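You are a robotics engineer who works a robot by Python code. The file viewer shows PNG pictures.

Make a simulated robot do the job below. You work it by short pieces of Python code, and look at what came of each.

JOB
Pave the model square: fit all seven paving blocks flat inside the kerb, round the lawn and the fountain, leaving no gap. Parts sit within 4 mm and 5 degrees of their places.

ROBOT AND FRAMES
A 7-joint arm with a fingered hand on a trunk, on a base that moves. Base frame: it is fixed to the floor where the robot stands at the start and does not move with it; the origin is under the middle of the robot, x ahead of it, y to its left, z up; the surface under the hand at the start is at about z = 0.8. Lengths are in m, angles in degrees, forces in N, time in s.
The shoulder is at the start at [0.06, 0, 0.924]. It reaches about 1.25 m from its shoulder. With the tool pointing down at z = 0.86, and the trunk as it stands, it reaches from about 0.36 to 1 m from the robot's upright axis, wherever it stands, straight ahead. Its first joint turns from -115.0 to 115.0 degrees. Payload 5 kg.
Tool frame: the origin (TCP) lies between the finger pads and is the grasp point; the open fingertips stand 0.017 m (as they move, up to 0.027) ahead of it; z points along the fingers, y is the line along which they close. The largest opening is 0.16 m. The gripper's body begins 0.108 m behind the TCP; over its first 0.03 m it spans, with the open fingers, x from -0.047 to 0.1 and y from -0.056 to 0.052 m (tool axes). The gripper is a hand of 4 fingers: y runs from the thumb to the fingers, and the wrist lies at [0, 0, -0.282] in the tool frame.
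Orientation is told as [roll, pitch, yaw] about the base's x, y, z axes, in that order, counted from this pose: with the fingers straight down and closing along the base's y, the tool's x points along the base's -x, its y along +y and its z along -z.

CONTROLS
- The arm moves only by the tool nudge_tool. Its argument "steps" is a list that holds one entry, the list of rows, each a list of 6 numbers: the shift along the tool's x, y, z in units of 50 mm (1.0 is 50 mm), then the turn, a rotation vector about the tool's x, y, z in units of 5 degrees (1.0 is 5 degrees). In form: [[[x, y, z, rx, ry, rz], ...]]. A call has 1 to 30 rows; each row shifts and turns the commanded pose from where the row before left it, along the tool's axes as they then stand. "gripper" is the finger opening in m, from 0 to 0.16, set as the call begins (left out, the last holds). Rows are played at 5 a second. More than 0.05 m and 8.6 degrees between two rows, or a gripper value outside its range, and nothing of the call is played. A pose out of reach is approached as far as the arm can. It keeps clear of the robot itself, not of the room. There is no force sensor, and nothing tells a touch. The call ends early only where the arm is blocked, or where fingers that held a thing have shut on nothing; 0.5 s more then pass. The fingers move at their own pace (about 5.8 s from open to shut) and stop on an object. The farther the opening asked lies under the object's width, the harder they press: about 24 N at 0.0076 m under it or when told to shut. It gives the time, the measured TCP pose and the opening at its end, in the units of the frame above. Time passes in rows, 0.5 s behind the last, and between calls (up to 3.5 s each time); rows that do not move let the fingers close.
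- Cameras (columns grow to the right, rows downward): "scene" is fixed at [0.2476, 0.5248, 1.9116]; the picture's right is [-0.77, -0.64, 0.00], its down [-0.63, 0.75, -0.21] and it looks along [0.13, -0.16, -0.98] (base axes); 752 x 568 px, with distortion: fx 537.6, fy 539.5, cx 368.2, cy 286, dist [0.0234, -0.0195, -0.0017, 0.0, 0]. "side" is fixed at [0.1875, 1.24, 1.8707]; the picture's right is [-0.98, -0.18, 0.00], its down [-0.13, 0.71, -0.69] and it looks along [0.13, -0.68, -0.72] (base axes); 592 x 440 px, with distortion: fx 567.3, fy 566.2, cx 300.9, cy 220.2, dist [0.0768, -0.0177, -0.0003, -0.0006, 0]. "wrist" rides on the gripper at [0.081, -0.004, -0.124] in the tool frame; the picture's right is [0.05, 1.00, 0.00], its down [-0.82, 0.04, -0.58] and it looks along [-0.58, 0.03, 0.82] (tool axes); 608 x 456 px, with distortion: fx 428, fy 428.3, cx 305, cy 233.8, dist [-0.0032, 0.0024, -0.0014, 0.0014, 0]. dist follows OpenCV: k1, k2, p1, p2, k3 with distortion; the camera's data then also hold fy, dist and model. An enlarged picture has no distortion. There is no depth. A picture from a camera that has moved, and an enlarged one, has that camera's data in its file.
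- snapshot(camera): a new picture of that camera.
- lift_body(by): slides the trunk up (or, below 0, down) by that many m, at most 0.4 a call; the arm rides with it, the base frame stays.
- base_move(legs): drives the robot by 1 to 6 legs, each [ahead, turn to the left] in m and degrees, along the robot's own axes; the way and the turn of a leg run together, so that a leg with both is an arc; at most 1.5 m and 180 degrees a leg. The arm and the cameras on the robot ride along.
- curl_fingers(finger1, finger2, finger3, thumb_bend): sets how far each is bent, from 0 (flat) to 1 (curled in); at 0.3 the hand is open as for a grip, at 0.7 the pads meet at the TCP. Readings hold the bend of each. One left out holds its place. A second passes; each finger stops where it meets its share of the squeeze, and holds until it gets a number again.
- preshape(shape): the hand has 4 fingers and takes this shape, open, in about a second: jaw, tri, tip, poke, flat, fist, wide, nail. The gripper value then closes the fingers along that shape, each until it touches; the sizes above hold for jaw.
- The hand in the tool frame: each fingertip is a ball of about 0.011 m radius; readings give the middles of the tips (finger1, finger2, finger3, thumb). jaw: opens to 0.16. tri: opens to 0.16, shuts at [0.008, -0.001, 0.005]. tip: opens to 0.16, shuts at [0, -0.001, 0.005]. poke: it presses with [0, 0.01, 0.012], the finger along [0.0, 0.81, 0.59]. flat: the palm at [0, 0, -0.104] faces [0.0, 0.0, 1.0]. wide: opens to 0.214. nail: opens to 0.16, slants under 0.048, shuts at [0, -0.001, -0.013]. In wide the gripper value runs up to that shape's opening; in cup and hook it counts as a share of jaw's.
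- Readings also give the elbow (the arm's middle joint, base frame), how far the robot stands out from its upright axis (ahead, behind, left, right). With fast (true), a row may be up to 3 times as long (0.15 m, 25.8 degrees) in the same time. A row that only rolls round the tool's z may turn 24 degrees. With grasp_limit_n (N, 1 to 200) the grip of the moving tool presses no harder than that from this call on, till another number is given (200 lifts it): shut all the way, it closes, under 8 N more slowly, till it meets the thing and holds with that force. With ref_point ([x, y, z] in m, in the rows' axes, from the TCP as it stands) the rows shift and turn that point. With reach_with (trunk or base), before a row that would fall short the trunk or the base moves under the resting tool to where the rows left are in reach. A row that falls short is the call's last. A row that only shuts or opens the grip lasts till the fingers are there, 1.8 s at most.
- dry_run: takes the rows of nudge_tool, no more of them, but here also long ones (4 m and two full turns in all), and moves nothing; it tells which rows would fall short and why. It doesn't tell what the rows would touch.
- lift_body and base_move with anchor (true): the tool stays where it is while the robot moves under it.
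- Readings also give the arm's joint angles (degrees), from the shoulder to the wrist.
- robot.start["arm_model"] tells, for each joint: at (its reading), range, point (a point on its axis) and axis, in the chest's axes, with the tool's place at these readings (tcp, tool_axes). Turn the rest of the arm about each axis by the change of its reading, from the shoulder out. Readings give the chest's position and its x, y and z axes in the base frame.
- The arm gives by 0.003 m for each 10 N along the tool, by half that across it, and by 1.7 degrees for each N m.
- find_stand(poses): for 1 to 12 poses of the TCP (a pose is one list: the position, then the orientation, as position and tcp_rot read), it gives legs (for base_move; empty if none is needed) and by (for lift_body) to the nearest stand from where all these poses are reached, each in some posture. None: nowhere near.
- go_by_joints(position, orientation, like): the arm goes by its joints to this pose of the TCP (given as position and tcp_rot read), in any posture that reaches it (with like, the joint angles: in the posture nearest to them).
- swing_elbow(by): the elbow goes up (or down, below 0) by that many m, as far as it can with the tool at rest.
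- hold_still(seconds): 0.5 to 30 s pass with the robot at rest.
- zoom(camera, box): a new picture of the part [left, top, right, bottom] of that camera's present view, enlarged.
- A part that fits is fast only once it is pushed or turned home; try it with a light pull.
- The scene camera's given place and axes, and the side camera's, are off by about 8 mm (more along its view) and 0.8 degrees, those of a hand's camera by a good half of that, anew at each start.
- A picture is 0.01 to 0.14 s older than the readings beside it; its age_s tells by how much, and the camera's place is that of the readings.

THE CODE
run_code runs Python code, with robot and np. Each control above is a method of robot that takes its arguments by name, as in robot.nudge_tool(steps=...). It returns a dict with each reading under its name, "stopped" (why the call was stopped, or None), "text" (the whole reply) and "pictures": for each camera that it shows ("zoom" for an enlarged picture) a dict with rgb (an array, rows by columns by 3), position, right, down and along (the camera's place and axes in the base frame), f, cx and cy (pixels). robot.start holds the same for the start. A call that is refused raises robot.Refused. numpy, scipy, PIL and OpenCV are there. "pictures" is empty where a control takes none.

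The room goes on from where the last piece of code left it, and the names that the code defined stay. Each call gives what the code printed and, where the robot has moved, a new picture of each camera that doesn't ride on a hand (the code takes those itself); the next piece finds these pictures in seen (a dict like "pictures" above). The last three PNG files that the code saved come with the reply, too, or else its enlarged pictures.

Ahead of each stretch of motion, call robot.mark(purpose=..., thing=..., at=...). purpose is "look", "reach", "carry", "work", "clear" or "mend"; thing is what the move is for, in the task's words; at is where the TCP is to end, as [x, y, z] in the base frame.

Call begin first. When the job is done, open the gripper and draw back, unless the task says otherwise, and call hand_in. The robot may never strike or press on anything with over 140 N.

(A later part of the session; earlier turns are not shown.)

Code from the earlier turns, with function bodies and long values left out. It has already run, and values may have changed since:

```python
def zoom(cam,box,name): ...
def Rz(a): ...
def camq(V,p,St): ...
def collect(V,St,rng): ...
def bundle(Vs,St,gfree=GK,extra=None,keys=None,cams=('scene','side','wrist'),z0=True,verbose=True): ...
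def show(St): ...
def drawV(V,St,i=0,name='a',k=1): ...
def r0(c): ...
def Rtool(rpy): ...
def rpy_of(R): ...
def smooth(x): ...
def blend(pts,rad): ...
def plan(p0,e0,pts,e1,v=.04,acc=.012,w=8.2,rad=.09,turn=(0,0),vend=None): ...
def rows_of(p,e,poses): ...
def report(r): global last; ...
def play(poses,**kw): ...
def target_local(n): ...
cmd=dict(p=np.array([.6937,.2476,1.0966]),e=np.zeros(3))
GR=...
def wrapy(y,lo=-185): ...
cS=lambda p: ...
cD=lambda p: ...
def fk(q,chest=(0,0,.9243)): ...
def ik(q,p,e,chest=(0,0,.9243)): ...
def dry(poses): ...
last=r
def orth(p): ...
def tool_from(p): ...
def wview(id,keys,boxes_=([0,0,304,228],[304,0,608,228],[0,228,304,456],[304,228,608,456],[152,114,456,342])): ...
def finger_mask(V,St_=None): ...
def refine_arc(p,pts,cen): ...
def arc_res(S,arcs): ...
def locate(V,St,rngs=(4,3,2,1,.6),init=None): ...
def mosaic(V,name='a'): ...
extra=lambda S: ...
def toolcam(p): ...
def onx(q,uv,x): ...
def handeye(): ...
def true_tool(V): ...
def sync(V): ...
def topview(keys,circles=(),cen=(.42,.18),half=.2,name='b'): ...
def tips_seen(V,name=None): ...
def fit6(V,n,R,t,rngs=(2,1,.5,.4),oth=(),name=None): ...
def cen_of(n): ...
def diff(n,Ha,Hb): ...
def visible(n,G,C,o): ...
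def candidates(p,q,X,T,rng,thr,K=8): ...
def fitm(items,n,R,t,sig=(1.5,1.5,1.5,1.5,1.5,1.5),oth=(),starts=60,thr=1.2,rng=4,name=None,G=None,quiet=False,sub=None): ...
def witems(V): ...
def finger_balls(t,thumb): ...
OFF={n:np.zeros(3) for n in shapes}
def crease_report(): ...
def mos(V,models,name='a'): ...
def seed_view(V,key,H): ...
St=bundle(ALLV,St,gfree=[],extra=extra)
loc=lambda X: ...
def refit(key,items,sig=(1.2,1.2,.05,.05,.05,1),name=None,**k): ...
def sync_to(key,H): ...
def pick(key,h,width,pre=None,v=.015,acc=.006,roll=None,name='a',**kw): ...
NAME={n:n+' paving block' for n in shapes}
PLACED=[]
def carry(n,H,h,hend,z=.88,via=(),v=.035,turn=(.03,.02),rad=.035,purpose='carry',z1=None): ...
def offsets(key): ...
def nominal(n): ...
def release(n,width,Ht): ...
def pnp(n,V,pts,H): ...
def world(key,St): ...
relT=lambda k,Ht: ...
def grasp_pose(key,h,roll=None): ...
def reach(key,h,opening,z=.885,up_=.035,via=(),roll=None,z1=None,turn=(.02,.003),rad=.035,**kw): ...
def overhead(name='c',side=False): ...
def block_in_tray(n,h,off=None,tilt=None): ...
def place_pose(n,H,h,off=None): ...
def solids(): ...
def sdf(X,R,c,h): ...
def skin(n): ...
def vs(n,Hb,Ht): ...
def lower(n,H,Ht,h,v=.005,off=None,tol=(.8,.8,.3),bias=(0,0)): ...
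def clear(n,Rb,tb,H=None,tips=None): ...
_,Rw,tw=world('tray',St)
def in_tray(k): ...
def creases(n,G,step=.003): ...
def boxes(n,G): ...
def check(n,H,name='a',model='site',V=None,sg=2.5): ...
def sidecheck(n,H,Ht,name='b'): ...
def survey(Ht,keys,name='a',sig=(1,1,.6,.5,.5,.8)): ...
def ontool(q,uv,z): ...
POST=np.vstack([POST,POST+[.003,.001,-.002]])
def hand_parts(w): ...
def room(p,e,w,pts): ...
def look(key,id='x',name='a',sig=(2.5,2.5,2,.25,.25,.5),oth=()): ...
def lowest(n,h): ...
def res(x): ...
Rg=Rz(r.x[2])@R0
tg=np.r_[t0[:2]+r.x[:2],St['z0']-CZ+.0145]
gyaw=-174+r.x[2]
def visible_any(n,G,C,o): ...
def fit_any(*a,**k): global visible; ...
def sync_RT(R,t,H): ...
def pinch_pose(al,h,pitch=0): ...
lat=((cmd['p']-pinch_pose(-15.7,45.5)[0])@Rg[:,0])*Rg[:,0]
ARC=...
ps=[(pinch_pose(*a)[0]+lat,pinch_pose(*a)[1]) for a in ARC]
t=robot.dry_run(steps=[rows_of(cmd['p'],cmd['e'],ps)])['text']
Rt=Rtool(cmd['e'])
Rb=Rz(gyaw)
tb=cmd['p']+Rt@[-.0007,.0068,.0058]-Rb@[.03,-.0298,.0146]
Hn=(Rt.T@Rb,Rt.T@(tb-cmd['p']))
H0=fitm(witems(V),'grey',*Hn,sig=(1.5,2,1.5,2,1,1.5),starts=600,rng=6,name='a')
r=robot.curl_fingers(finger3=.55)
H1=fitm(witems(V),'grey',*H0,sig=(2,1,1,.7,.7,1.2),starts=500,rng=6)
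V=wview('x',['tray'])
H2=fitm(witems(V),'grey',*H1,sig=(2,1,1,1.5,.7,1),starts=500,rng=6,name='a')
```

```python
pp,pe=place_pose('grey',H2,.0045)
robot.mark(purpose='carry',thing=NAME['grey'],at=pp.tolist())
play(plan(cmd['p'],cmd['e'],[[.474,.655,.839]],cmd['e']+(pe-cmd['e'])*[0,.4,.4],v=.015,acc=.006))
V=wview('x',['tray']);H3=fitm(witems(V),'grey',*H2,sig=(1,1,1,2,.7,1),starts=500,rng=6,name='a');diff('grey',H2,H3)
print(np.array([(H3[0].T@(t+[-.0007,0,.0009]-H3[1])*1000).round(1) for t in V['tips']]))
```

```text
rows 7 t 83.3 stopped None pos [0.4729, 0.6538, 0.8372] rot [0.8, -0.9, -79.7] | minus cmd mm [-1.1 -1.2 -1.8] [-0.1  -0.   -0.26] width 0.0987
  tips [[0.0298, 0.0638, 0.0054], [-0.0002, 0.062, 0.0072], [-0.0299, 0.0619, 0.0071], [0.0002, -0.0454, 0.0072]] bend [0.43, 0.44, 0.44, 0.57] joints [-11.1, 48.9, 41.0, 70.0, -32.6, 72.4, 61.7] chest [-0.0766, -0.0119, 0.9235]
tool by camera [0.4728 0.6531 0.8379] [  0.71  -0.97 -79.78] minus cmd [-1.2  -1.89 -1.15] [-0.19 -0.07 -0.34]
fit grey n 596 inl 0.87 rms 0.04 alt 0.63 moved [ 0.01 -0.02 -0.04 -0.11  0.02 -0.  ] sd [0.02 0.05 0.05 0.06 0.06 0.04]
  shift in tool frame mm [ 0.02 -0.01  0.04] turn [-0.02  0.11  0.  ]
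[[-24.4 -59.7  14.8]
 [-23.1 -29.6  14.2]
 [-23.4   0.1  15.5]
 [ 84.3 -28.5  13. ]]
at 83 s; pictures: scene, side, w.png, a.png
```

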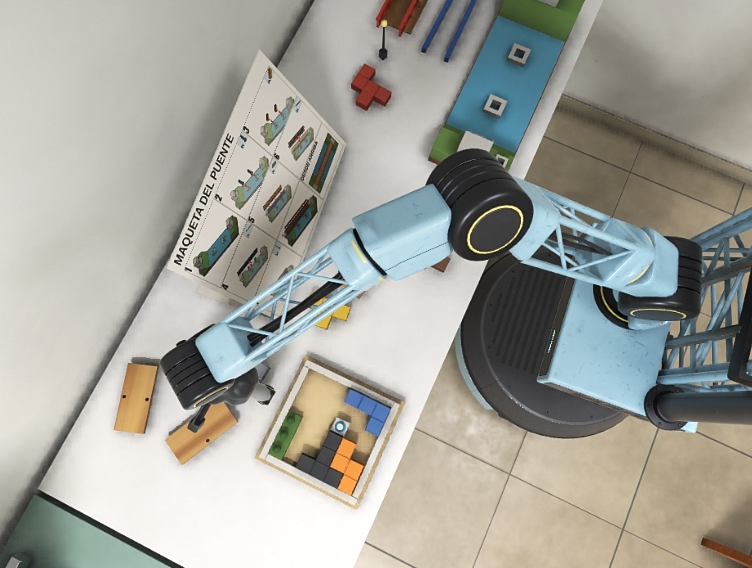

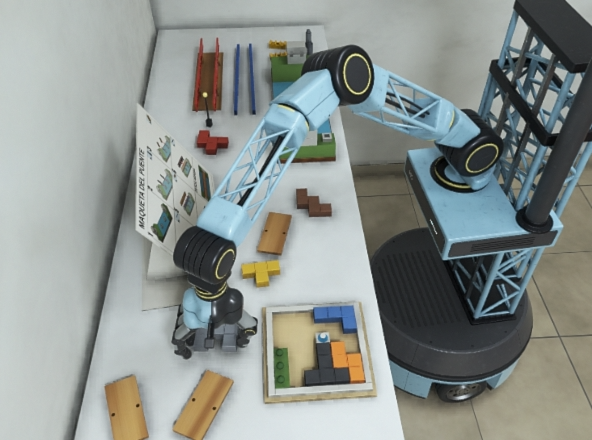

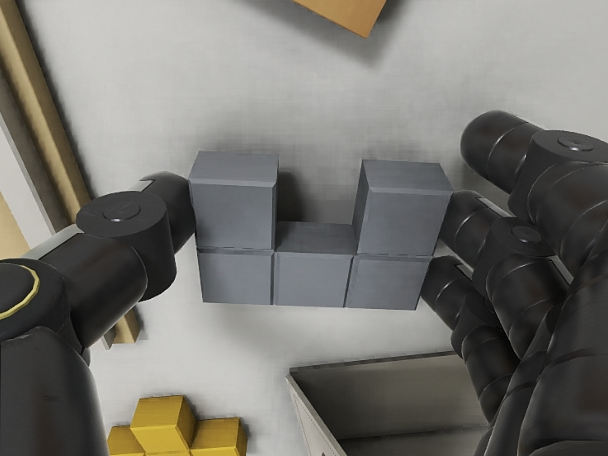

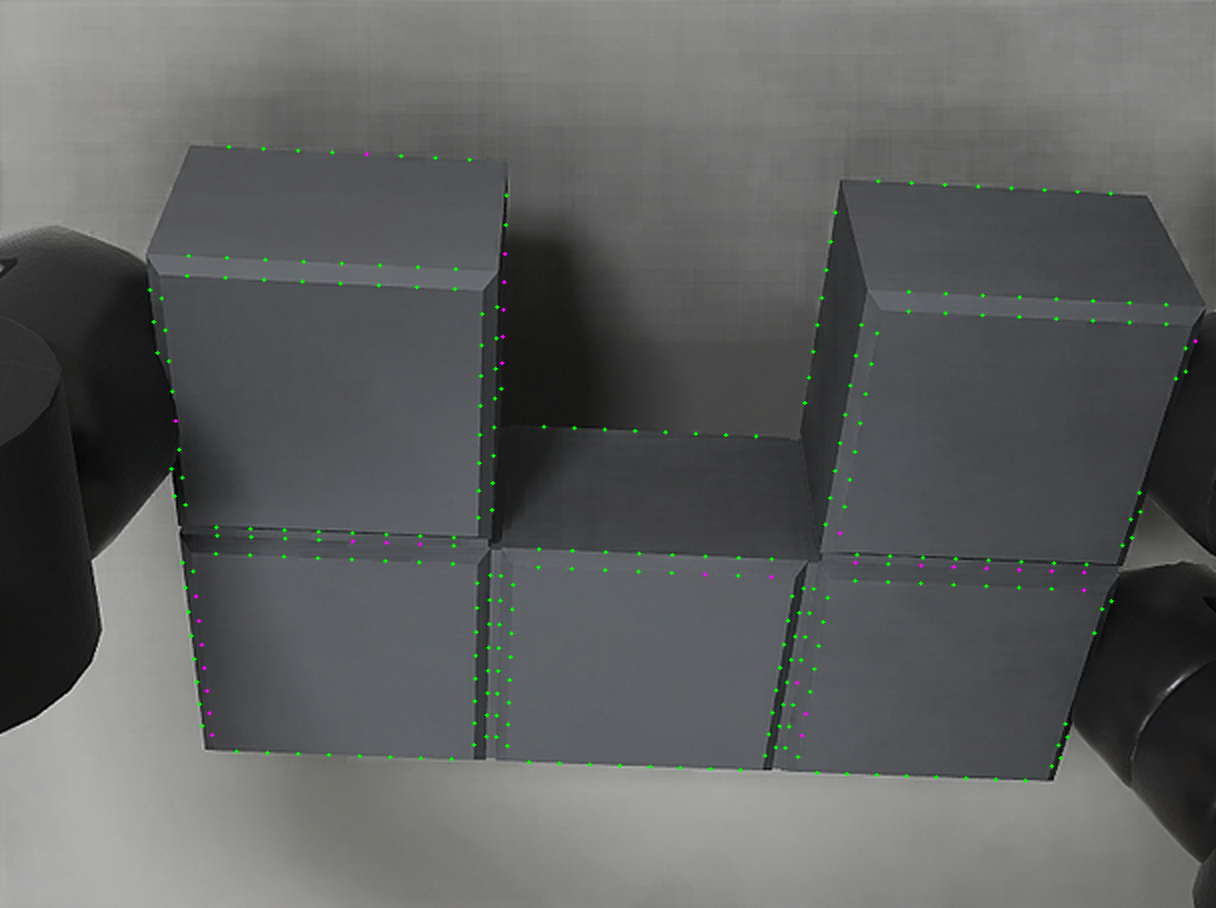

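```python
RAD=np.array([.011,.011,.011,.013]);TB=np.array([-.0007,0,.0008]);_clear=clear
def clear(n,Rb,tb,H=None,tips=None): return _clear(n,Rb,tb,H,None if tips is None else tips+TB)
H1=H3;tips=np.array(last['fingertips'])
for h in(.029,.015,.0048): clear('grey',*block_in_tray('grey',h),H1,tips)
lowest('grey',.0048)
carry('grey',H3,.030,.0048,z=.884,rad=.025,v=.028,turn=(.01,.015))
V,H2,Ht=check('grey',H3);sidecheck('grey',H2,Ht)
```

```text
block gaps {} tip gaps {}
  block gaps {'kerb up': 3.73, 'fountain': 2.08, 'blue': 1.8} tip gaps {'blue': 1.1}
  block gaps {'kerb L': 0.46, 'kerb up': 1.0, 'fountain': 1.66, 'blue': 1.29} tip gaps {'kerb L': 1.2, 'fountain': 4.2, 'blue': 0.4}
lowest block 2.5 tips [13.5 12.8 14.1  4. ]
rows 11 t 86.0 stopped None pos [0.3235, 0.5826, 0.86] rot [3.6, -2.2, -74.7] | minus cmd mm [ 1.3 -1.8 -1.6] [-0.05  0.16 -0.14] width 0.0987
  tips [[0.0298, 0.0638, 0.0054], [-0.0002, 0.062, 0.0072], [-0.0299, 0.0619, 0.0071], [0.0002, -0.0454, 0.0072]] bend [0.43, 0.44, 0.44, 0.57] joints [-7.9, 32.6, 45.7, 97.2, -30.7, 62.1, 68.8] chest [-0.0766, -0.0119, 0.9231]
tool by camera [0.3229 0.5827 0.8604] [  3.55  -2.2  -74.65] minus cmd [ 0.7  -1.71 -1.22] [-0.11  0.16 -0.08]
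fit grey n 596 inl 0.92 rms 0.036 alt 0.66 moved [ 0.04 -0.04 -0.04 -0.14  0.03 -0.  ] sd [0.02 0.05 0.05 0.05 0.06 0.04]
  shift in tool frame mm [ 0.04 -0.04  0.04] turn [-0.03  0.14  0.01]
fit site n 371 inl 0.93 rms 0.053 alt 0.8 moved [ 2.13 -0.44  2.31 -0.04  0.01 -0.01] sd [0.02 0.03 0.05 0.03 0.03 0.02]
grey vs place: mm [-2.78  0.35 27.57] turn [-0.42  2.96 -0.05]
  block gaps {} tip gaps {}
at 86 s; pictures: scene, side, w.png, a.png, b.png
```

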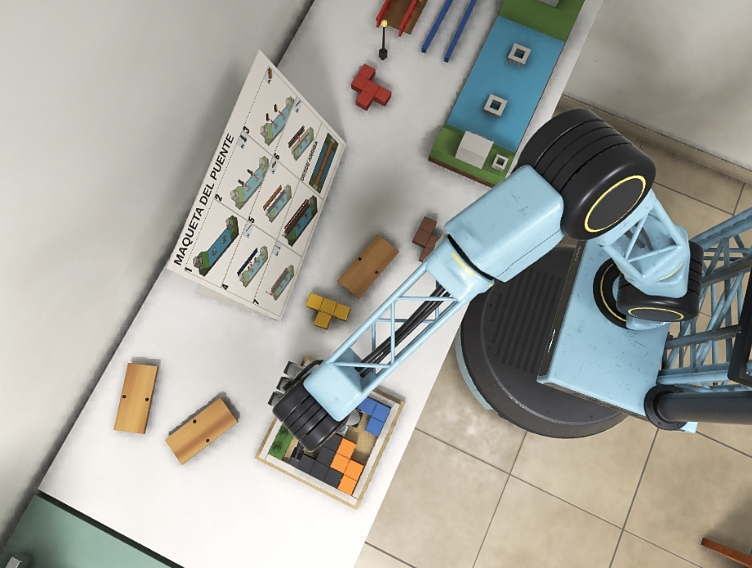

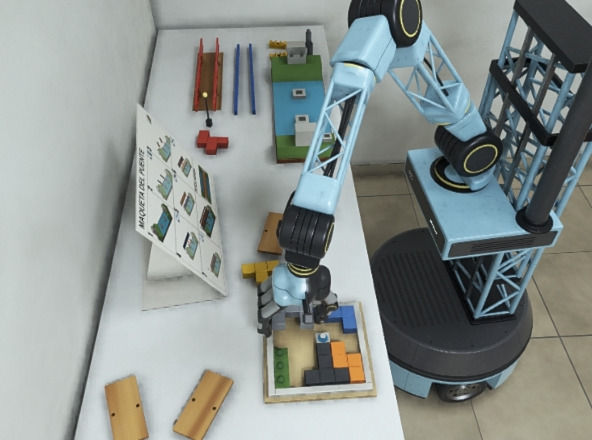

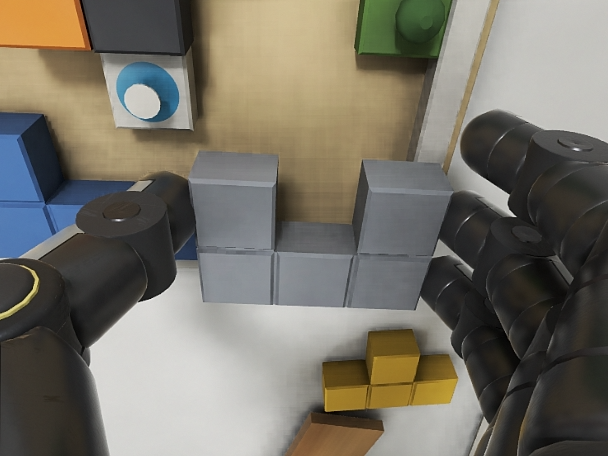

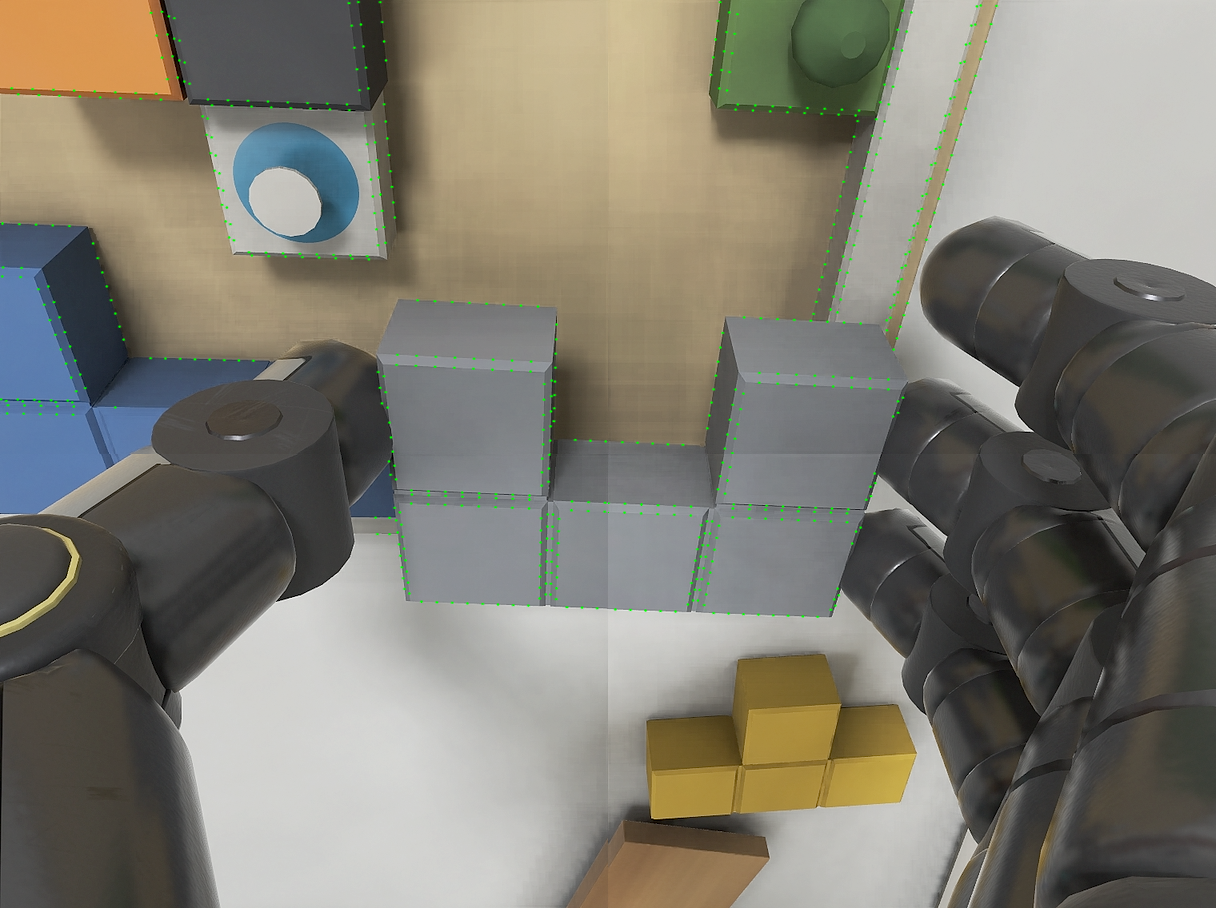

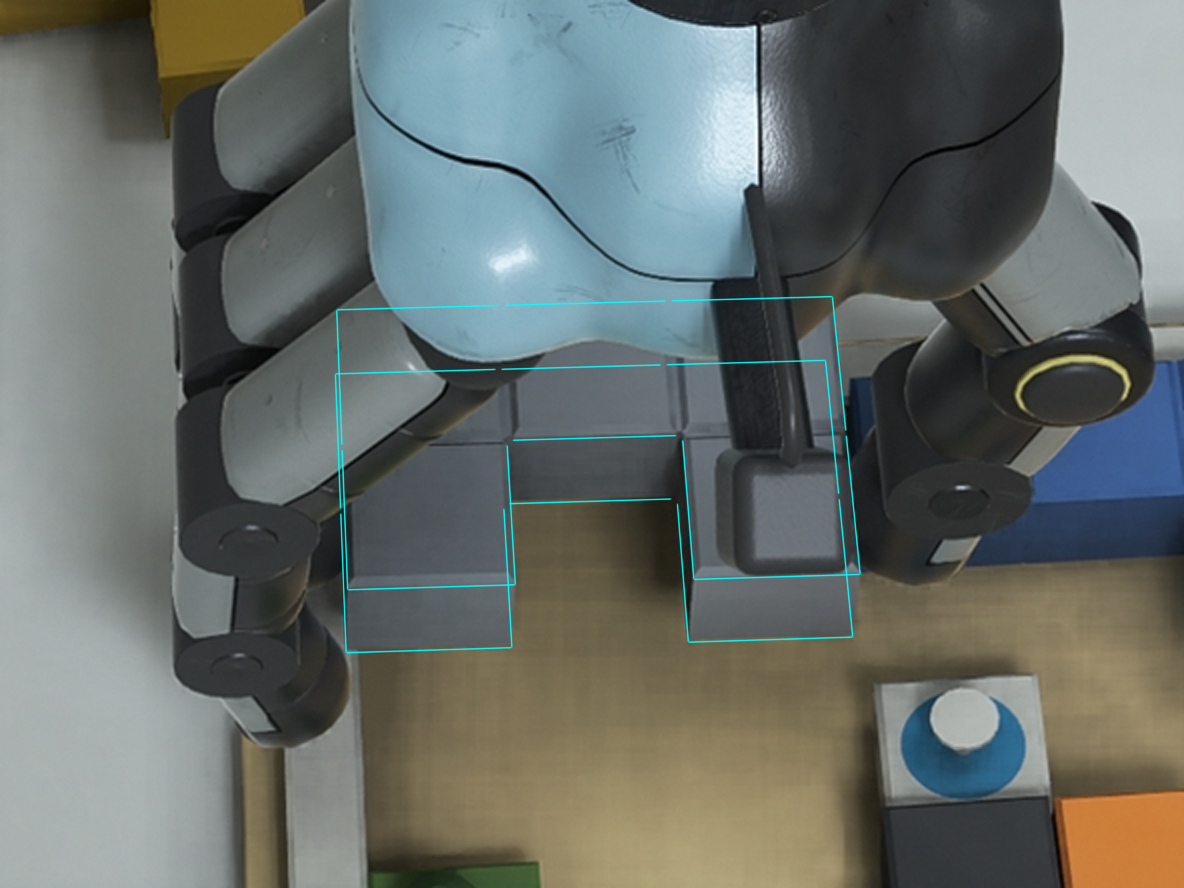

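```python
OFF['grey']=np.array([-.5,0,0])
lower('grey',H2,Ht,.0046,v=.005)
V,H2,Ht=check('grey',H2,sg=1.3)
```

```text
seen tool [0.3244 0.5846 0.8593] [  3.59  -2.07 -74.6 ] minus cmd [ 2.18  0.18 -2.28] [-0.07  0.28 -0.04]
rows 7 t 87.6 stopped None pos [0.3187, 0.5825, 0.838] rot [3.6, -2.2, -74.7] | minus cmd mm [-3.4 -1.8  1.7] [ 0.01 -0.13 -0.1 ] width 0.0984
  tips [[0.0298, 0.0638, 0.0054], [-0.0002, 0.062, 0.0072], [-0.0299, 0.0619, 0.0071], [0.0002, -0.0454, 0.0072]] bend [0.43, 0.44, 0.44, 0.57] joints [-8.9, 33.6, 44.6, 98.6, -31.6, 59.9, 70.0] chest [-0.0766, -0.0119, 0.9231]
tool by camera [0.3196 0.5848 0.838 ] [  3.55  -2.09 -74.71] minus cmd [-2.52  0.53  1.68] [-0.04 -0.02 -0.1 ]
fit grey n 596 inl 0.9 rms 0.034 alt 0.64 moved [ 0.    0.    0.01  0.02 -0.01 -0.  ] sd [0.02 0.05 0.05 0.06 0.06 0.04]
  shift in tool frame mm [-0.   -0.   -0.01] turn [ 0.01 -0.02  0.  ]
fit site n 341 inl 0.89 rms 0.06 alt 0.85 moved [-0.88  1.16 -1.31 -0.06  0.04 -0.06] sd [0.01 0.03 0.05 0.03 0.03 0.02]
grey vs place: mm [ 0.32 -1.28  5.91] turn [-0.48  2.91 -0.07]
  block gaps {'kerb L': 1.45, 'kerb up': 2.3, 'fountain': 0.41, 'blue': 0.36} tip gaps {'kerb L': 2.4, 'fountain': 3.1, 'blue': 1.7}
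at 88 s; pictures: scene, side, w.png, a.png
```

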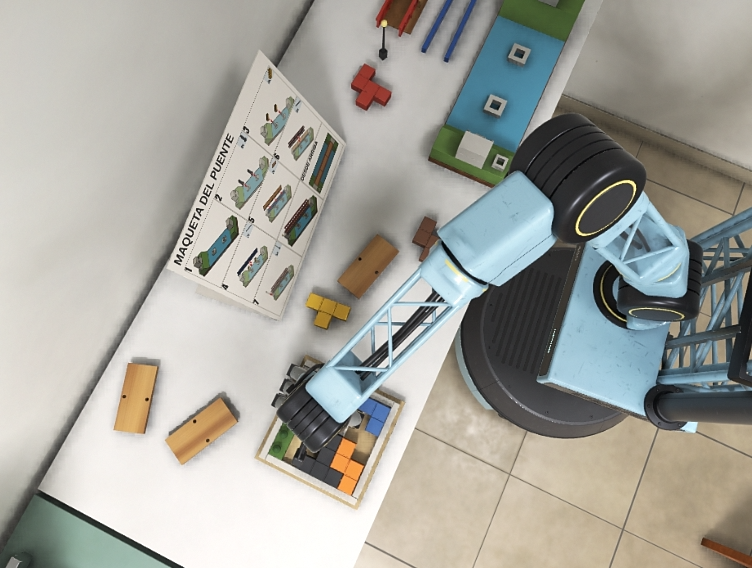

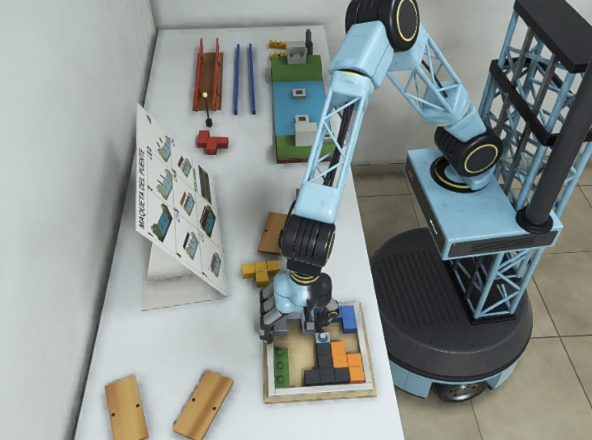

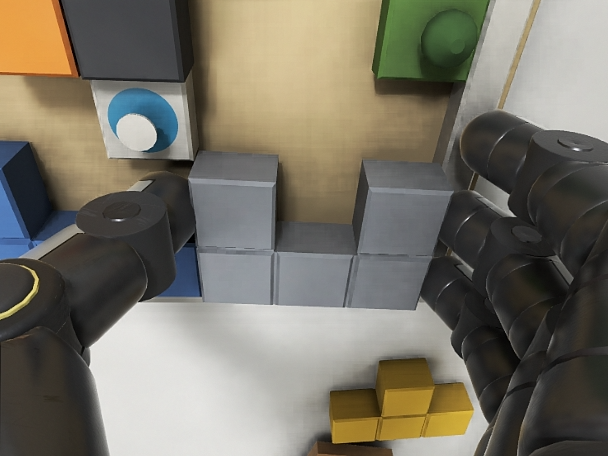

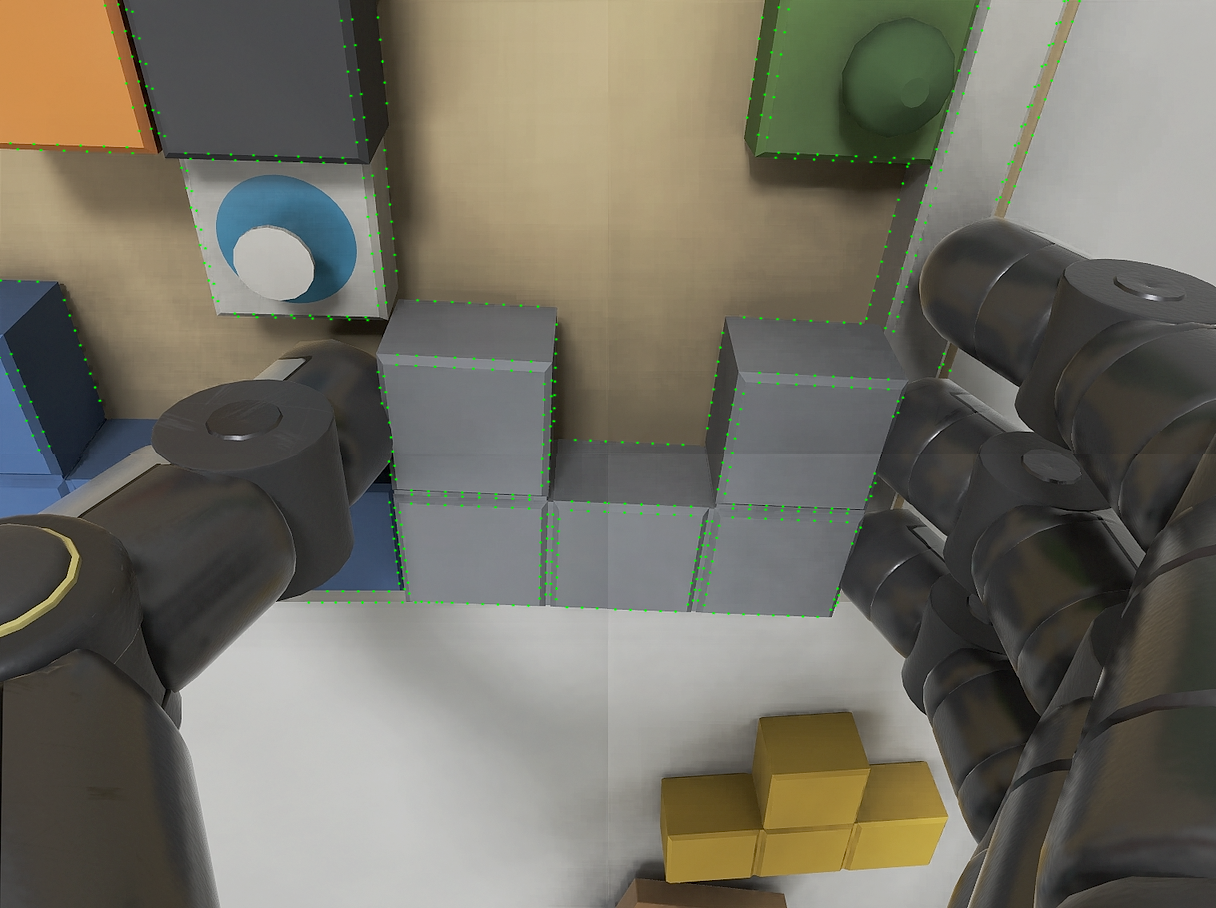

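```python
def nudge(d,v=.004): play(plan(cmd['p'],cmd['e'],[cmd['p']+Rw@np.array(d)/1000],cmd['e'],v=v,acc=.004))
sync_to('tray',Ht);nudge([-1.0,1.9,-1.3])
V,H2,Ht=check('grey',H2,sg=1)
def resurvey(Ht,keys,name='a',sg=1.,sig=(1,1,.6,.5,.5,.8)):
    global PLACED
    V=wview('x',['tray']);allp=list(PLACED);oth=[relT(k,Ht) for k in keys]
    PLACED[:]=[k for k in allp if k not in keys]
    try: Ht=fitm(witems(V),'site',*Ht,sig=(sg,sg,sg,.05,.05,.1),oth=oth,starts=300)
    finally: PLACED[:]=allp
    return survey(Ht,keys,name,sig)
if min(clear.last[0].values())>-.4 and clear.last[0]['kerb up']<1.7:
    robot.mark(purpose='clear',thing=NAME['grey'],at=cmd['p'].tolist())
    report(robot.curl_fingers(finger2=.40,finger3=.40))
    St['pose']['grey@']=nominal('grey');PLACED.append('grey@');Ht=resurvey(Ht,['grey@'])
```

```text
seen tool [0.321  0.5853 0.8377] [  3.55  -1.99 -74.62] minus cmd [-1.1   1.    1.33] [-0.04  0.08 -0.01]
rows 2 t 88.2 stopped None pos [0.3207, 0.5832, 0.8371] rot [3.6, -2.2, -74.7] | minus cmd mm [-1.8 -0.5  0.7] [ 0.05 -0.21 -0.08] width 0.0987
  tips [[0.0298, 0.0638, 0.0054], [-0.0002, 0.062, 0.0072], [-0.0299, 0.0619, 0.0071], [0.0002, -0.0454, 0.0072]] bend [0.43, 0.44, 0.44, 0.57] joints [-8.7, 33.6, 44.6, 98.6, -31.7, 59.8, 69.8] chest [-0.0766, -0.012, 0.9231]
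tool by camera [0.3207 0.5823 0.8369] [  3.47  -2.24 -74.64] minus cmd [-1.76 -1.38  0.55] [-0.08 -0.24 -0.03]
fit grey n 596 inl 0.9 rms 0.037 alt 0.65 moved [-0.01 -0.02 -0.01 -0.09  0.03 -0.01] sd [0.02 0.05 0.05 0.06 0.06 0.04]
  shift in tool frame mm [0.02 0.01 0.01] turn [-0.03  0.09  0.01]
fit site n 327 inl 0.93 rms 0.047 alt 0.82 moved [-0.78  0.7   0.03 -0.02 -0.01 -0.03] sd [0.01 0.03 0.04 0.03 0.03 0.02]
grey vs place: mm [ 0.06 -0.1   4.62] turn [-0.47  2.93 -0.04]
  block gaps {'kerb L': 1.2, 'kerb up': 1.15, 'fountain': 1.09, 'blue': 0.54} tip gaps {'kerb L': 1.1, 'fountain': 4.1, 'blue': 0.5}
t 89.2 stopped None pos [0.3212, 0.5829, 0.8374] rot [3.5, -2.2, -74.8] | minus cmd mm [-1.3 -0.8  1. ] [-0.05 -0.21 -0.18] width 0.0988
  tips [[0.0298, 0.0638, 0.0054], [-0.0004, 0.0714, 0.007], [-0.0297, 0.0712, 0.0062], [0.0002, -0.0461, 0.0067]] bend [0.43, 0.4, 0.4, 0.44] joints [-8.8, 33.5, 44.6, 98.6, -31.7, 59.9, 69.9] chest [-0.0767, -0.012, 0.9231]
tool by camera [0.3204 0.5823 0.8375] [  3.53  -2.31 -74.65] minus cmd [-2.02 -1.4   1.17] [-0.02 -0.32 -0.03]
fit site n 457 inl 0.92 rms 0.053 alt 0.75 moved [ 0.16 -0.4  -0.6  -0.07 -0.05  0.01] sd [0.01 0.03 0.04 0.02 0.03 0.02]
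tool by camera [0.3204 0.5823 0.8375] [  3.53  -2.31 -74.65] minus cmd [-2.02 -1.4   1.17] [-0.02 -0.32 -0.03]
fit grey n 614 inl 0.94 rms 0.039 alt 0.69 moved [-1.   -0.53  0.04 -0.08 -0.07  0.01] sd [0.02 0.04 0.04 0.06 0.06 0.03]
grey vs place: mm [-1.   -0.53  0.04] turn [-0.08 -0.07  0.01]
at 89 s; pictures: scene, side, w.png, a.png
```

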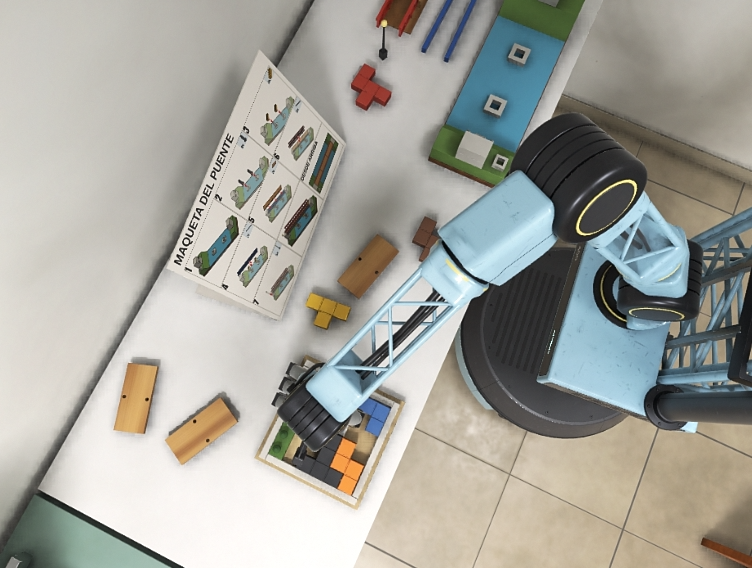

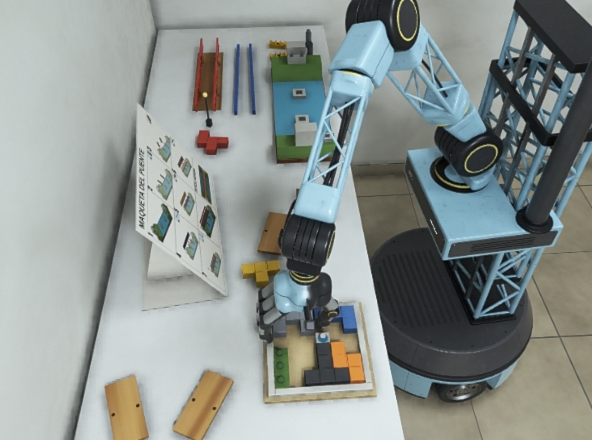

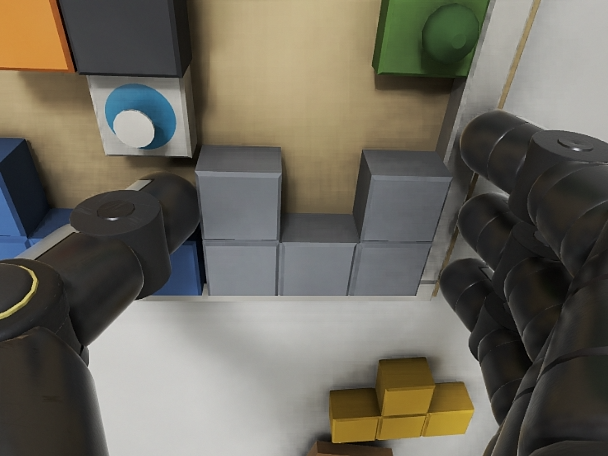

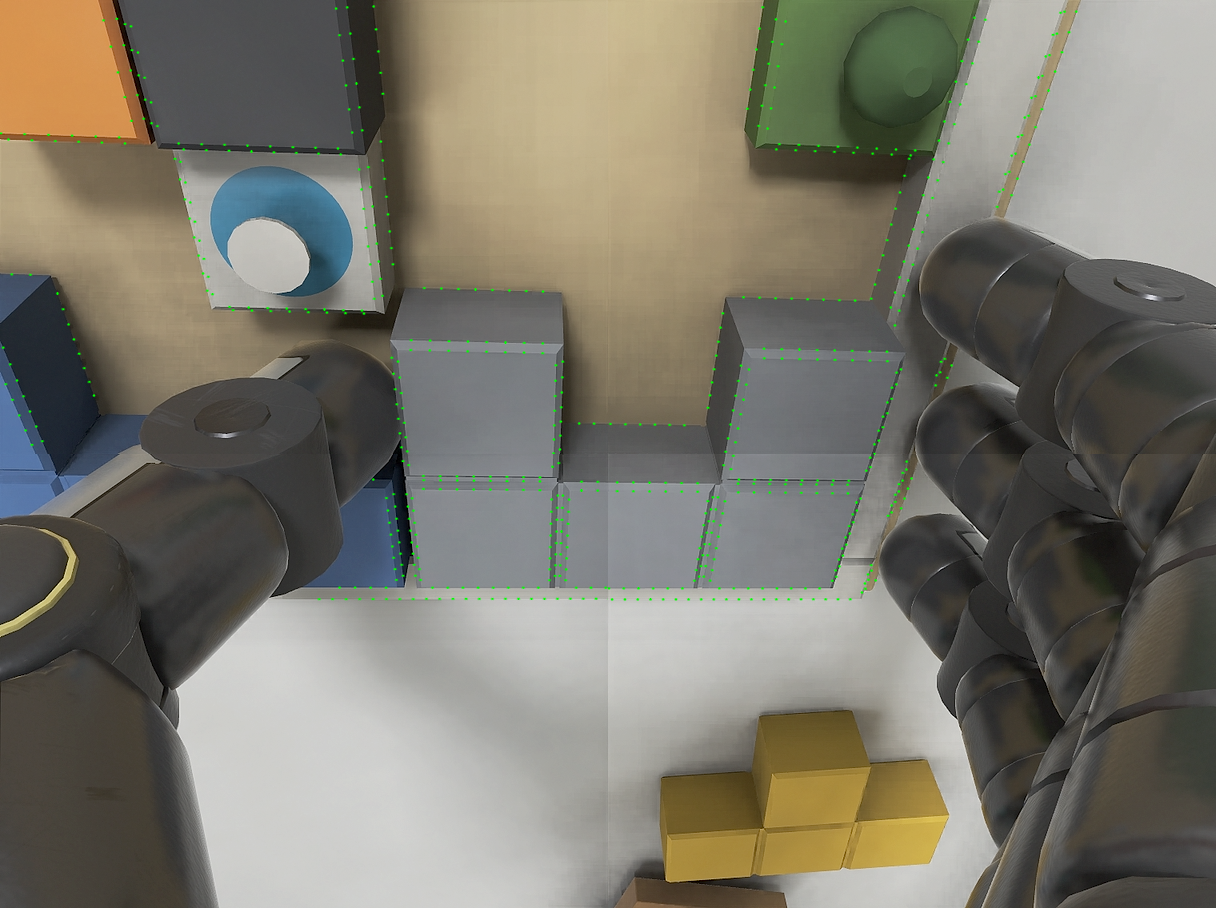

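```python
sync_to('tray',Ht)
dY=zoom('side',[215,235,313,308],None);refit('yellow#2',[(dY,cD(dY),None)])
def grasp_pose(key,h,roll=None):
    n,R,t=world(key,St);(r,c),dy,wd,sh=GR[n]
    e=np.array([np.degrees(.0018/(wd*.03+.021)) if roll is None else roll,0,wrapy(St['pose'][key][2]+dy)])
    return R@np.array([c,-r,0])*.03+t+[0,0,h]-Rtool(e)@[-.0007,-.0005,.0058],e
GR['yellow']=((.235,1.1),90,3,'jaw');gp,ge=grasp_pose('yellow#2',.0155,.5);print(gp,ge)
hov=gp+[0,0,.035];ps=plan(cmd['p'],cmd['e'],[np.r_[cmd['p'][:2]+(Rw@[.002,-.002,0])[:2],.885],np.r_[hov[:2],.885],hov],ge,v=.03,acc=.008,rad=.03,turn=(.03,.005))
print([min(room(p,e,.118,POST).values()) for p,e in ps+[(gp,ge)]],room(gp,ge,.118,POST))
assert min(room(gp,ge,.118,POST).values())>8
robot.mark(purpose='reach',thing=NAME['yellow'],at=gp.tolist())
play(ps,gripper=.118,grasp_limit_n=14)
V,H=look('yellow#2');overhead()
```

```text
seen tool [0.3217 0.5839 0.8371] [  3.59  -2.17 -74.59] minus cmd [-0.72  0.2   0.71] [ 0.04 -0.18  0.02]
fit yellow n 248 inl 0.81 rms 0.067 alt 0.78 moved [ 0.06 -0.07  0.   -0.01 -0.   -0.01] sd [0.04 0.06 0.05 0.05 0.05 0.09]
yellow#2 [   0.4696    0.4461 -160.5112]
[0.4363 0.4425 0.8227] [  0.5      0.     -70.5112]
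[103, 107, 113, 100, 80, 65, 55, 46, 37, 28, 22, 19, 2] {'f1': 2, 'f2': 3, 'f3': 4, 'thumb': 145, 'palm': 94, 'cam': 132, 'wrist': 136}
Traceback (most recent call last):
  File "code70", line 11, in <module>
    assert min(room(gp,ge,.118,POST).values())>8
           ^^^^^^^^^^^^^^^^^^^^^^^^^^^^^^^^^^^^^
AssertionError
at 89 s; pictures: 510_zoom.png
```

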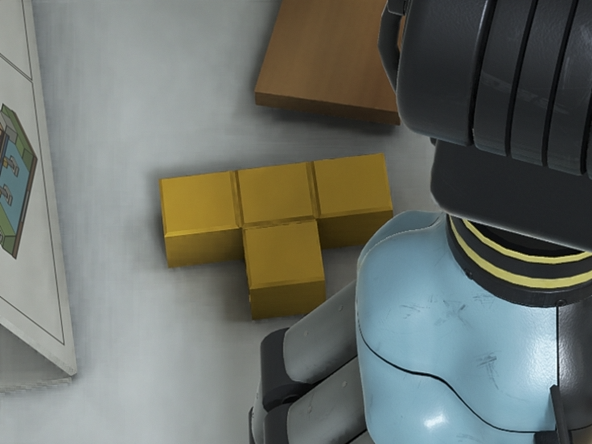

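```python
GR['yellow']=((.235,1.0),90,3,'jaw');gp,ge=grasp_pose('yellow#2',.0155,.8)
hov=gp+[0,0,.035];ps=plan(cmd['p'],cmd['e'],[np.r_[cmd['p'][:2]+(Rw@[.002,-.002,0])[:2],.885],np.r_[hov[:2],.885],hov],ge,v=.03,acc=.008,rad=.03,turn=(.03,.005))
print(room(gp,ge,.101,POST));assert min(room(gp,ge,.101,POST).values())>5
robot.mark(purpose='reach',thing=NAME['yellow'],at=gp.tolist())
play(ps,gripper=.101,grasp_limit_n=30)
V,H=look('yellow#2');overhead()
```

```text
{'f1': 7, 'f2': 8, 'f3': 9, 'thumb': 134, 'palm': 92, 'cam': 130, 'wrist': 134}
rows 12 t 92.0 stopped None pos [0.4381, 0.4426, 0.8574] rot [0.8, -0.1, -70.7] | minus cmd mm [-1.  -0.9 -0.3] [ 0.   -0.1  -0.19] width 0.1003
  tips [[0.0299, 0.0611, 0.0063], [0.0006, 0.0608, 0.0059], [-0.0301, 0.0609, 0.0063], [-0.0002, -0.0627, 0.004]] bend [0.45, 0.45, 0.45, 0.45] joints [12.7, 29.2, 47.9, 103.4, -26.0, 58.1, 46.1] chest [-0.0757, -0.0136, 0.9233]
tool by camera [0.4382 0.4434 0.8574] [  0.94  -0.16 -70.65] minus cmd [-0.9  -0.14 -0.27] [ 0.14 -0.16 -0.13]
fit yellow n 512 inl 0.93 rms 0.031 alt 0.74 moved [-0.07 -1.26  0.34 -0.11 -0.09  0.1 ] sd [0.03 0.05 0.08 0.08 0.08 0.04]
fit tray n 2651 inl 0.76 rms 0.078 alt 0.7 moved [-0.08 -0.04 -0.16  0.03 -0.    0.01] sd [0.01 0.01 0.04 0.02 0.02 0.01]
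fit black n 764 inl 0.72 rms 0.042 alt 0.77 moved [ 0.    0.    0.01 -0.01 -0.    0.  ] sd [0.02 0.02 0.05 0.05 0.05 0.03]
    black@ [-0.66  0.23  0.67]
fit orange n 574 inl 0.8 rms 0.044 alt 0.85 moved [-0.    0.    0.01 -0.   -0.    0.  ] sd [0.03 0.02 0.05 0.05 0.05 0.04]
    orange@ [-1.02  0.1   0.52]
fit blue n 474 inl 0.79 rms 0.054 alt 0.84 moved [-0.01  0.05  0.01 -0.   -0.    0.  ] sd [0.03 0.03 0.05 0.05 0.05 0.04]
    blue@ [ 0.48 -0.71 -0.23]
fit grey n 688 inl 0.72 rms 0.04 alt 0.8 moved [-0.08  0.18  0.01 -0.    0.01 -0.02] sd [0.02 0.02 0.05 0.05 0.05 0.03]
    grey@ [-1.08 -0.35 -0.01]
at 92 s; pictures: scene, side, w.png, a.png, c.png
```

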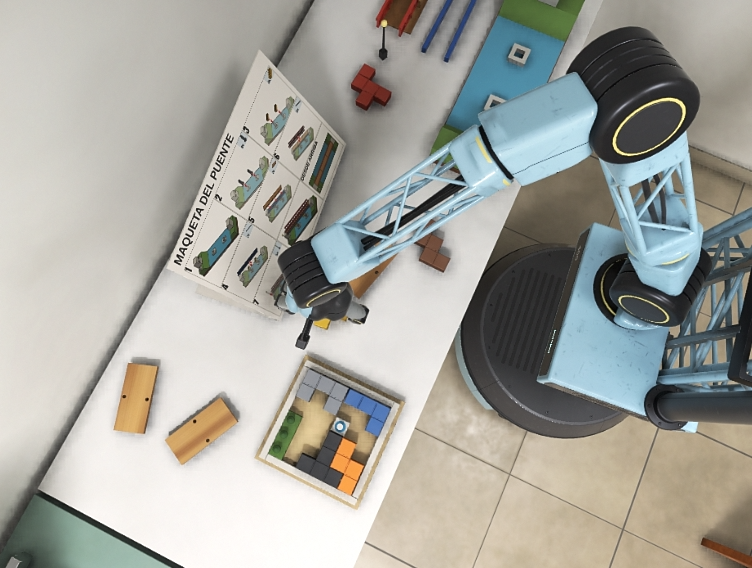

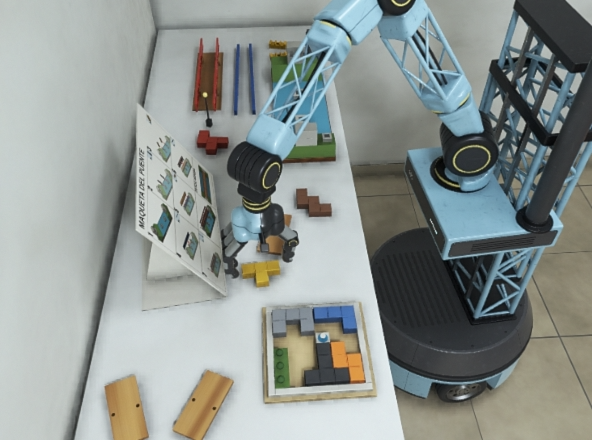

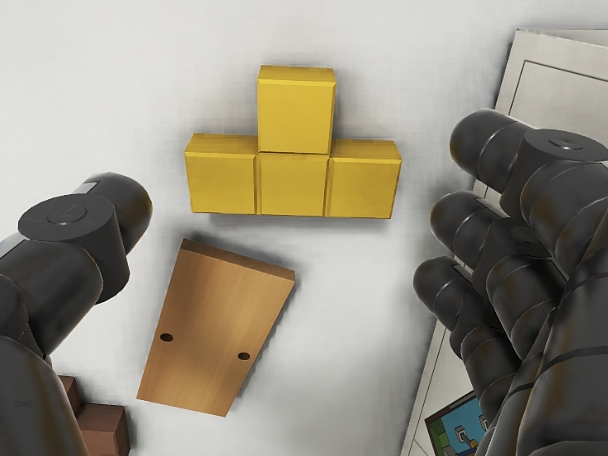

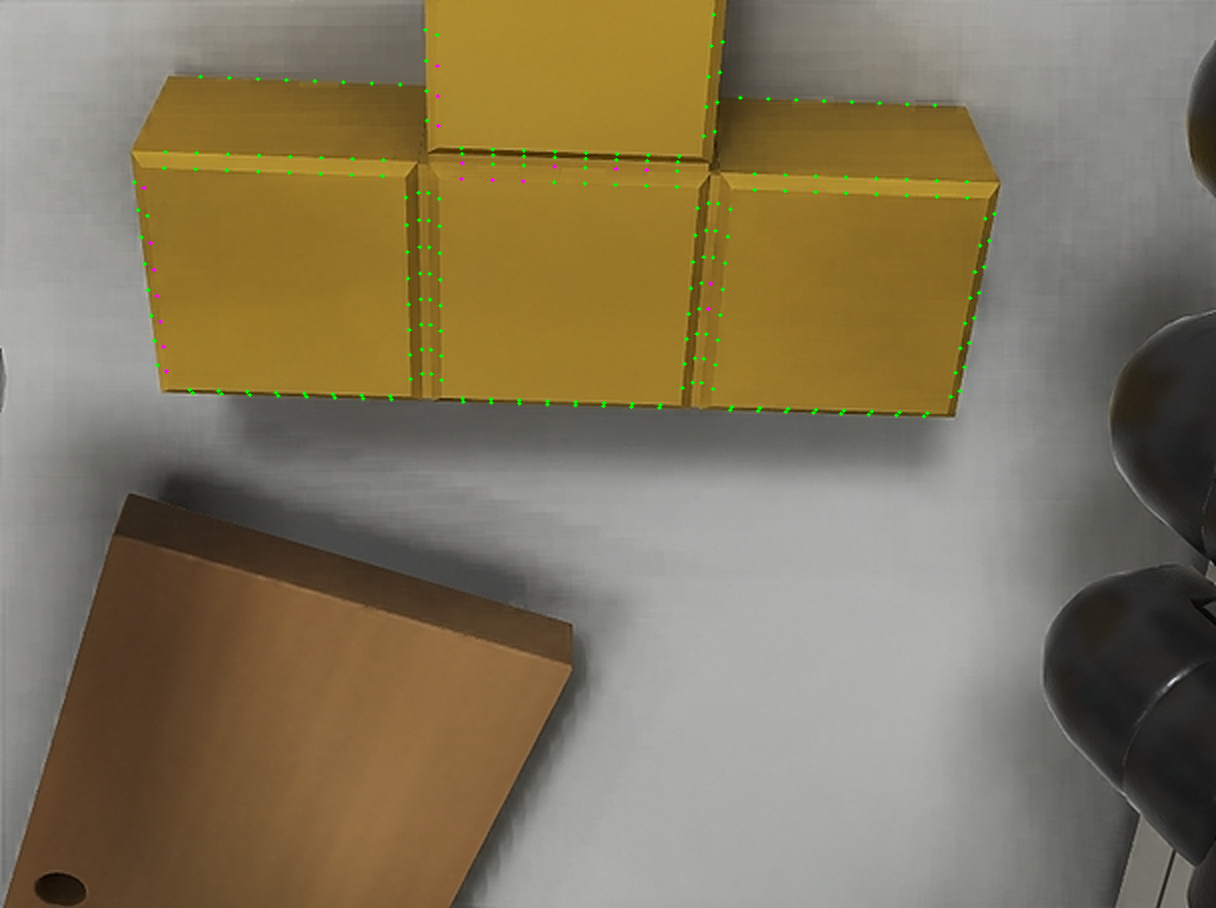

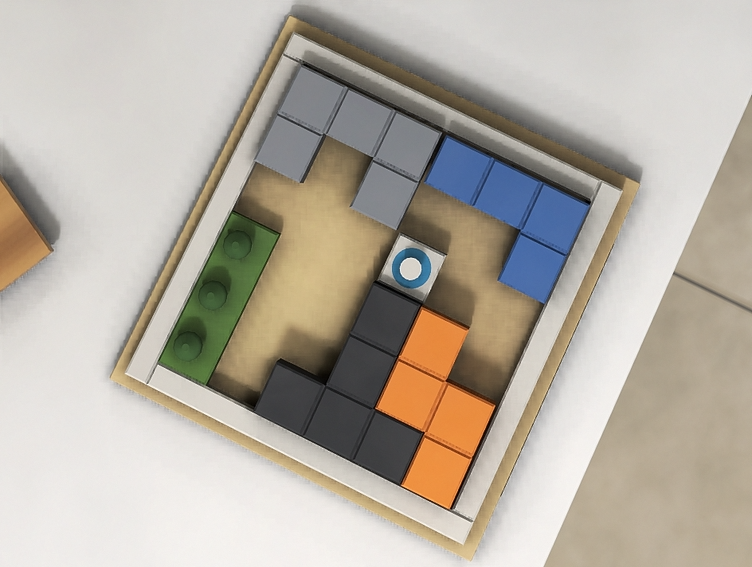

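```python
def tipsb(V,H): x=np.array([(H[0].T@(t+TB-H[1])*1000).round(1) for t in V['tips']]);print('  tips in block',x.tolist());return x
def descend(key,h,roll=None,v=.015,acc=.006,**kw):
    n,Rb,tb=world(key,St);gp,ge=grasp_pose(key,h,roll)
    play(plan(cmd['p'],cmd['e'],[np.r_[gp[:2],cmd['p'][2]-.015],gp],ge,v=v,acc=acc,turn=(0,.015),rad=.008),**kw)
    assert abs(last['position'][2]-gp[2])<.0035
    V=wview('x',[key]);Rt=Rtool(cmd['e']);Hn=(Rt.T@Rb,Rt.T@(tb-cmd['p']))
    H0=fitm(witems(V),n,*Hn,sig=(1.2,1.2,1,.3,.3,.5),starts=250);diff(n,Hn,H0)
    assert (abs(fitm.last[1])<2*fitm.last[5]).mean()>.7
    return H0,tipsb(V,H0)
def inhand(n,H,sig=(1.2,1.2,1,1,1,1.2),name='a',shift=(0,0,0),rng=6):
    V=wview('x',['tray']);H1=fitm(witems(V),n,H[0],H[1]+np.array(shift)/1000,sig=sig,starts=600,rng=rng,name=name);diff(n,H,H1);tipsb(V,H1);return H1
GR['yellow']=((.245,.97),90,3,'jaw')
sync_to('yellow#2',H);H0,tb_=descend('yellow#2',.0155,.8)
if abs(tb_[[1,3],1].mean()+7.3)<1.8:
    report(robot.curl_fingers(finger2=.6))
    H1=inhand('yellow',H0,sig=(2,1,1,.7,.7,1.2),shift=(0,-(tb_[3,0]-86),0))
```

```text
seen tool [0.4394 0.4423 0.8573] [  0.89  -0.11 -70.61] minus cmd [ 0.23 -1.15 -0.33] [ 0.09 -0.11 -0.1 ]
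rows 5 t 93.2 stopped None pos [0.4391, 0.4432, 0.8231] rot [0.8, -0.1, -70.7] | minus cmd mm [-0.8 -0.9  0.4] [ 0.   -0.1  -0.19] width 0.1003
  tips [[0.0299, 0.0611, 0.0063], [0.0006, 0.0608, 0.0059], [-0.0301, 0.0609, 0.0063], [-0.0002, -0.0627, 0.004]] bend [0.45, 0.45, 0.45, 0.45] joints [11.0, 31.3, 45.8, 104.8, -27.9, 54.8, 47.7] chest [-0.0758, -0.0137, 0.9233]
tool by camera [0.4372 0.4445 0.8248] [  0.88  -0.1  -70.68] minus cmd [-2.65  0.42  2.15] [ 0.08 -0.1  -0.17]
fit yellow n 482 inl 0.98 rms 0.042 alt 0.66 moved [ 0.58 -0.15 -1.33 -0.22 -0.1   0.15] sd [0.02 0.05 0.05 0.08 0.06 0.03]
  shift in tool frame mm [ 0.15 -0.6   1.33] turn [ 0.1   0.22 -0.15]
  tips in block [[-33.1, -37.0, 16.4], [-32.8, -7.7, 16.9], [-32.8, 23.0, 16.6], [90.8, -7.2, 16.9]]
t 94.5 stopped None pos [0.4392, 0.4434, 0.8233] rot [0.8, -0.1, -70.7] | minus cmd mm [-0.7 -0.7  0.6] [ 0.   -0.1  -0.19] width 0.1172
  tips [[0.0299, 0.0611, 0.0063], [-0.0004, 0.0404, 0.0056], [-0.0301, 0.0609, 0.0063], [0.0002, -0.0674, 0.0039]] bend [0.45, 0.55, 0.45, 0.45] joints [11.0, 31.3, 45.9, 104.8, -27.8, 54.9, 47.7] chest [-0.0758, -0.0137, 0.9233]
tool by camera [0.4374 0.4446 0.825 ] [  0.85  -0.08 -70.67] minus cmd [-2.51  0.56  2.31] [ 0.05 -0.08 -0.16]
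fit yellow n 435 inl 0.6 rms 0.047 alt 0.9 moved [ 3.08  0.67  0.93 -0.    0.21 -0.07] sd [0.07 0.09 0.11 0.09 0.22 0.14]
  shift in tool frame mm [-0.68 -7.87 -0.98] turn [-0.21  0.    0.07]
  tips in block [[-41.1, -37.7, 15.3], [-20.3, -7.5, 15.8], [-40.8, 22.3, 15.5], [87.5, -8.2, 16.2]]
at 94 s; pictures: scene, side, w.png, a.png
```

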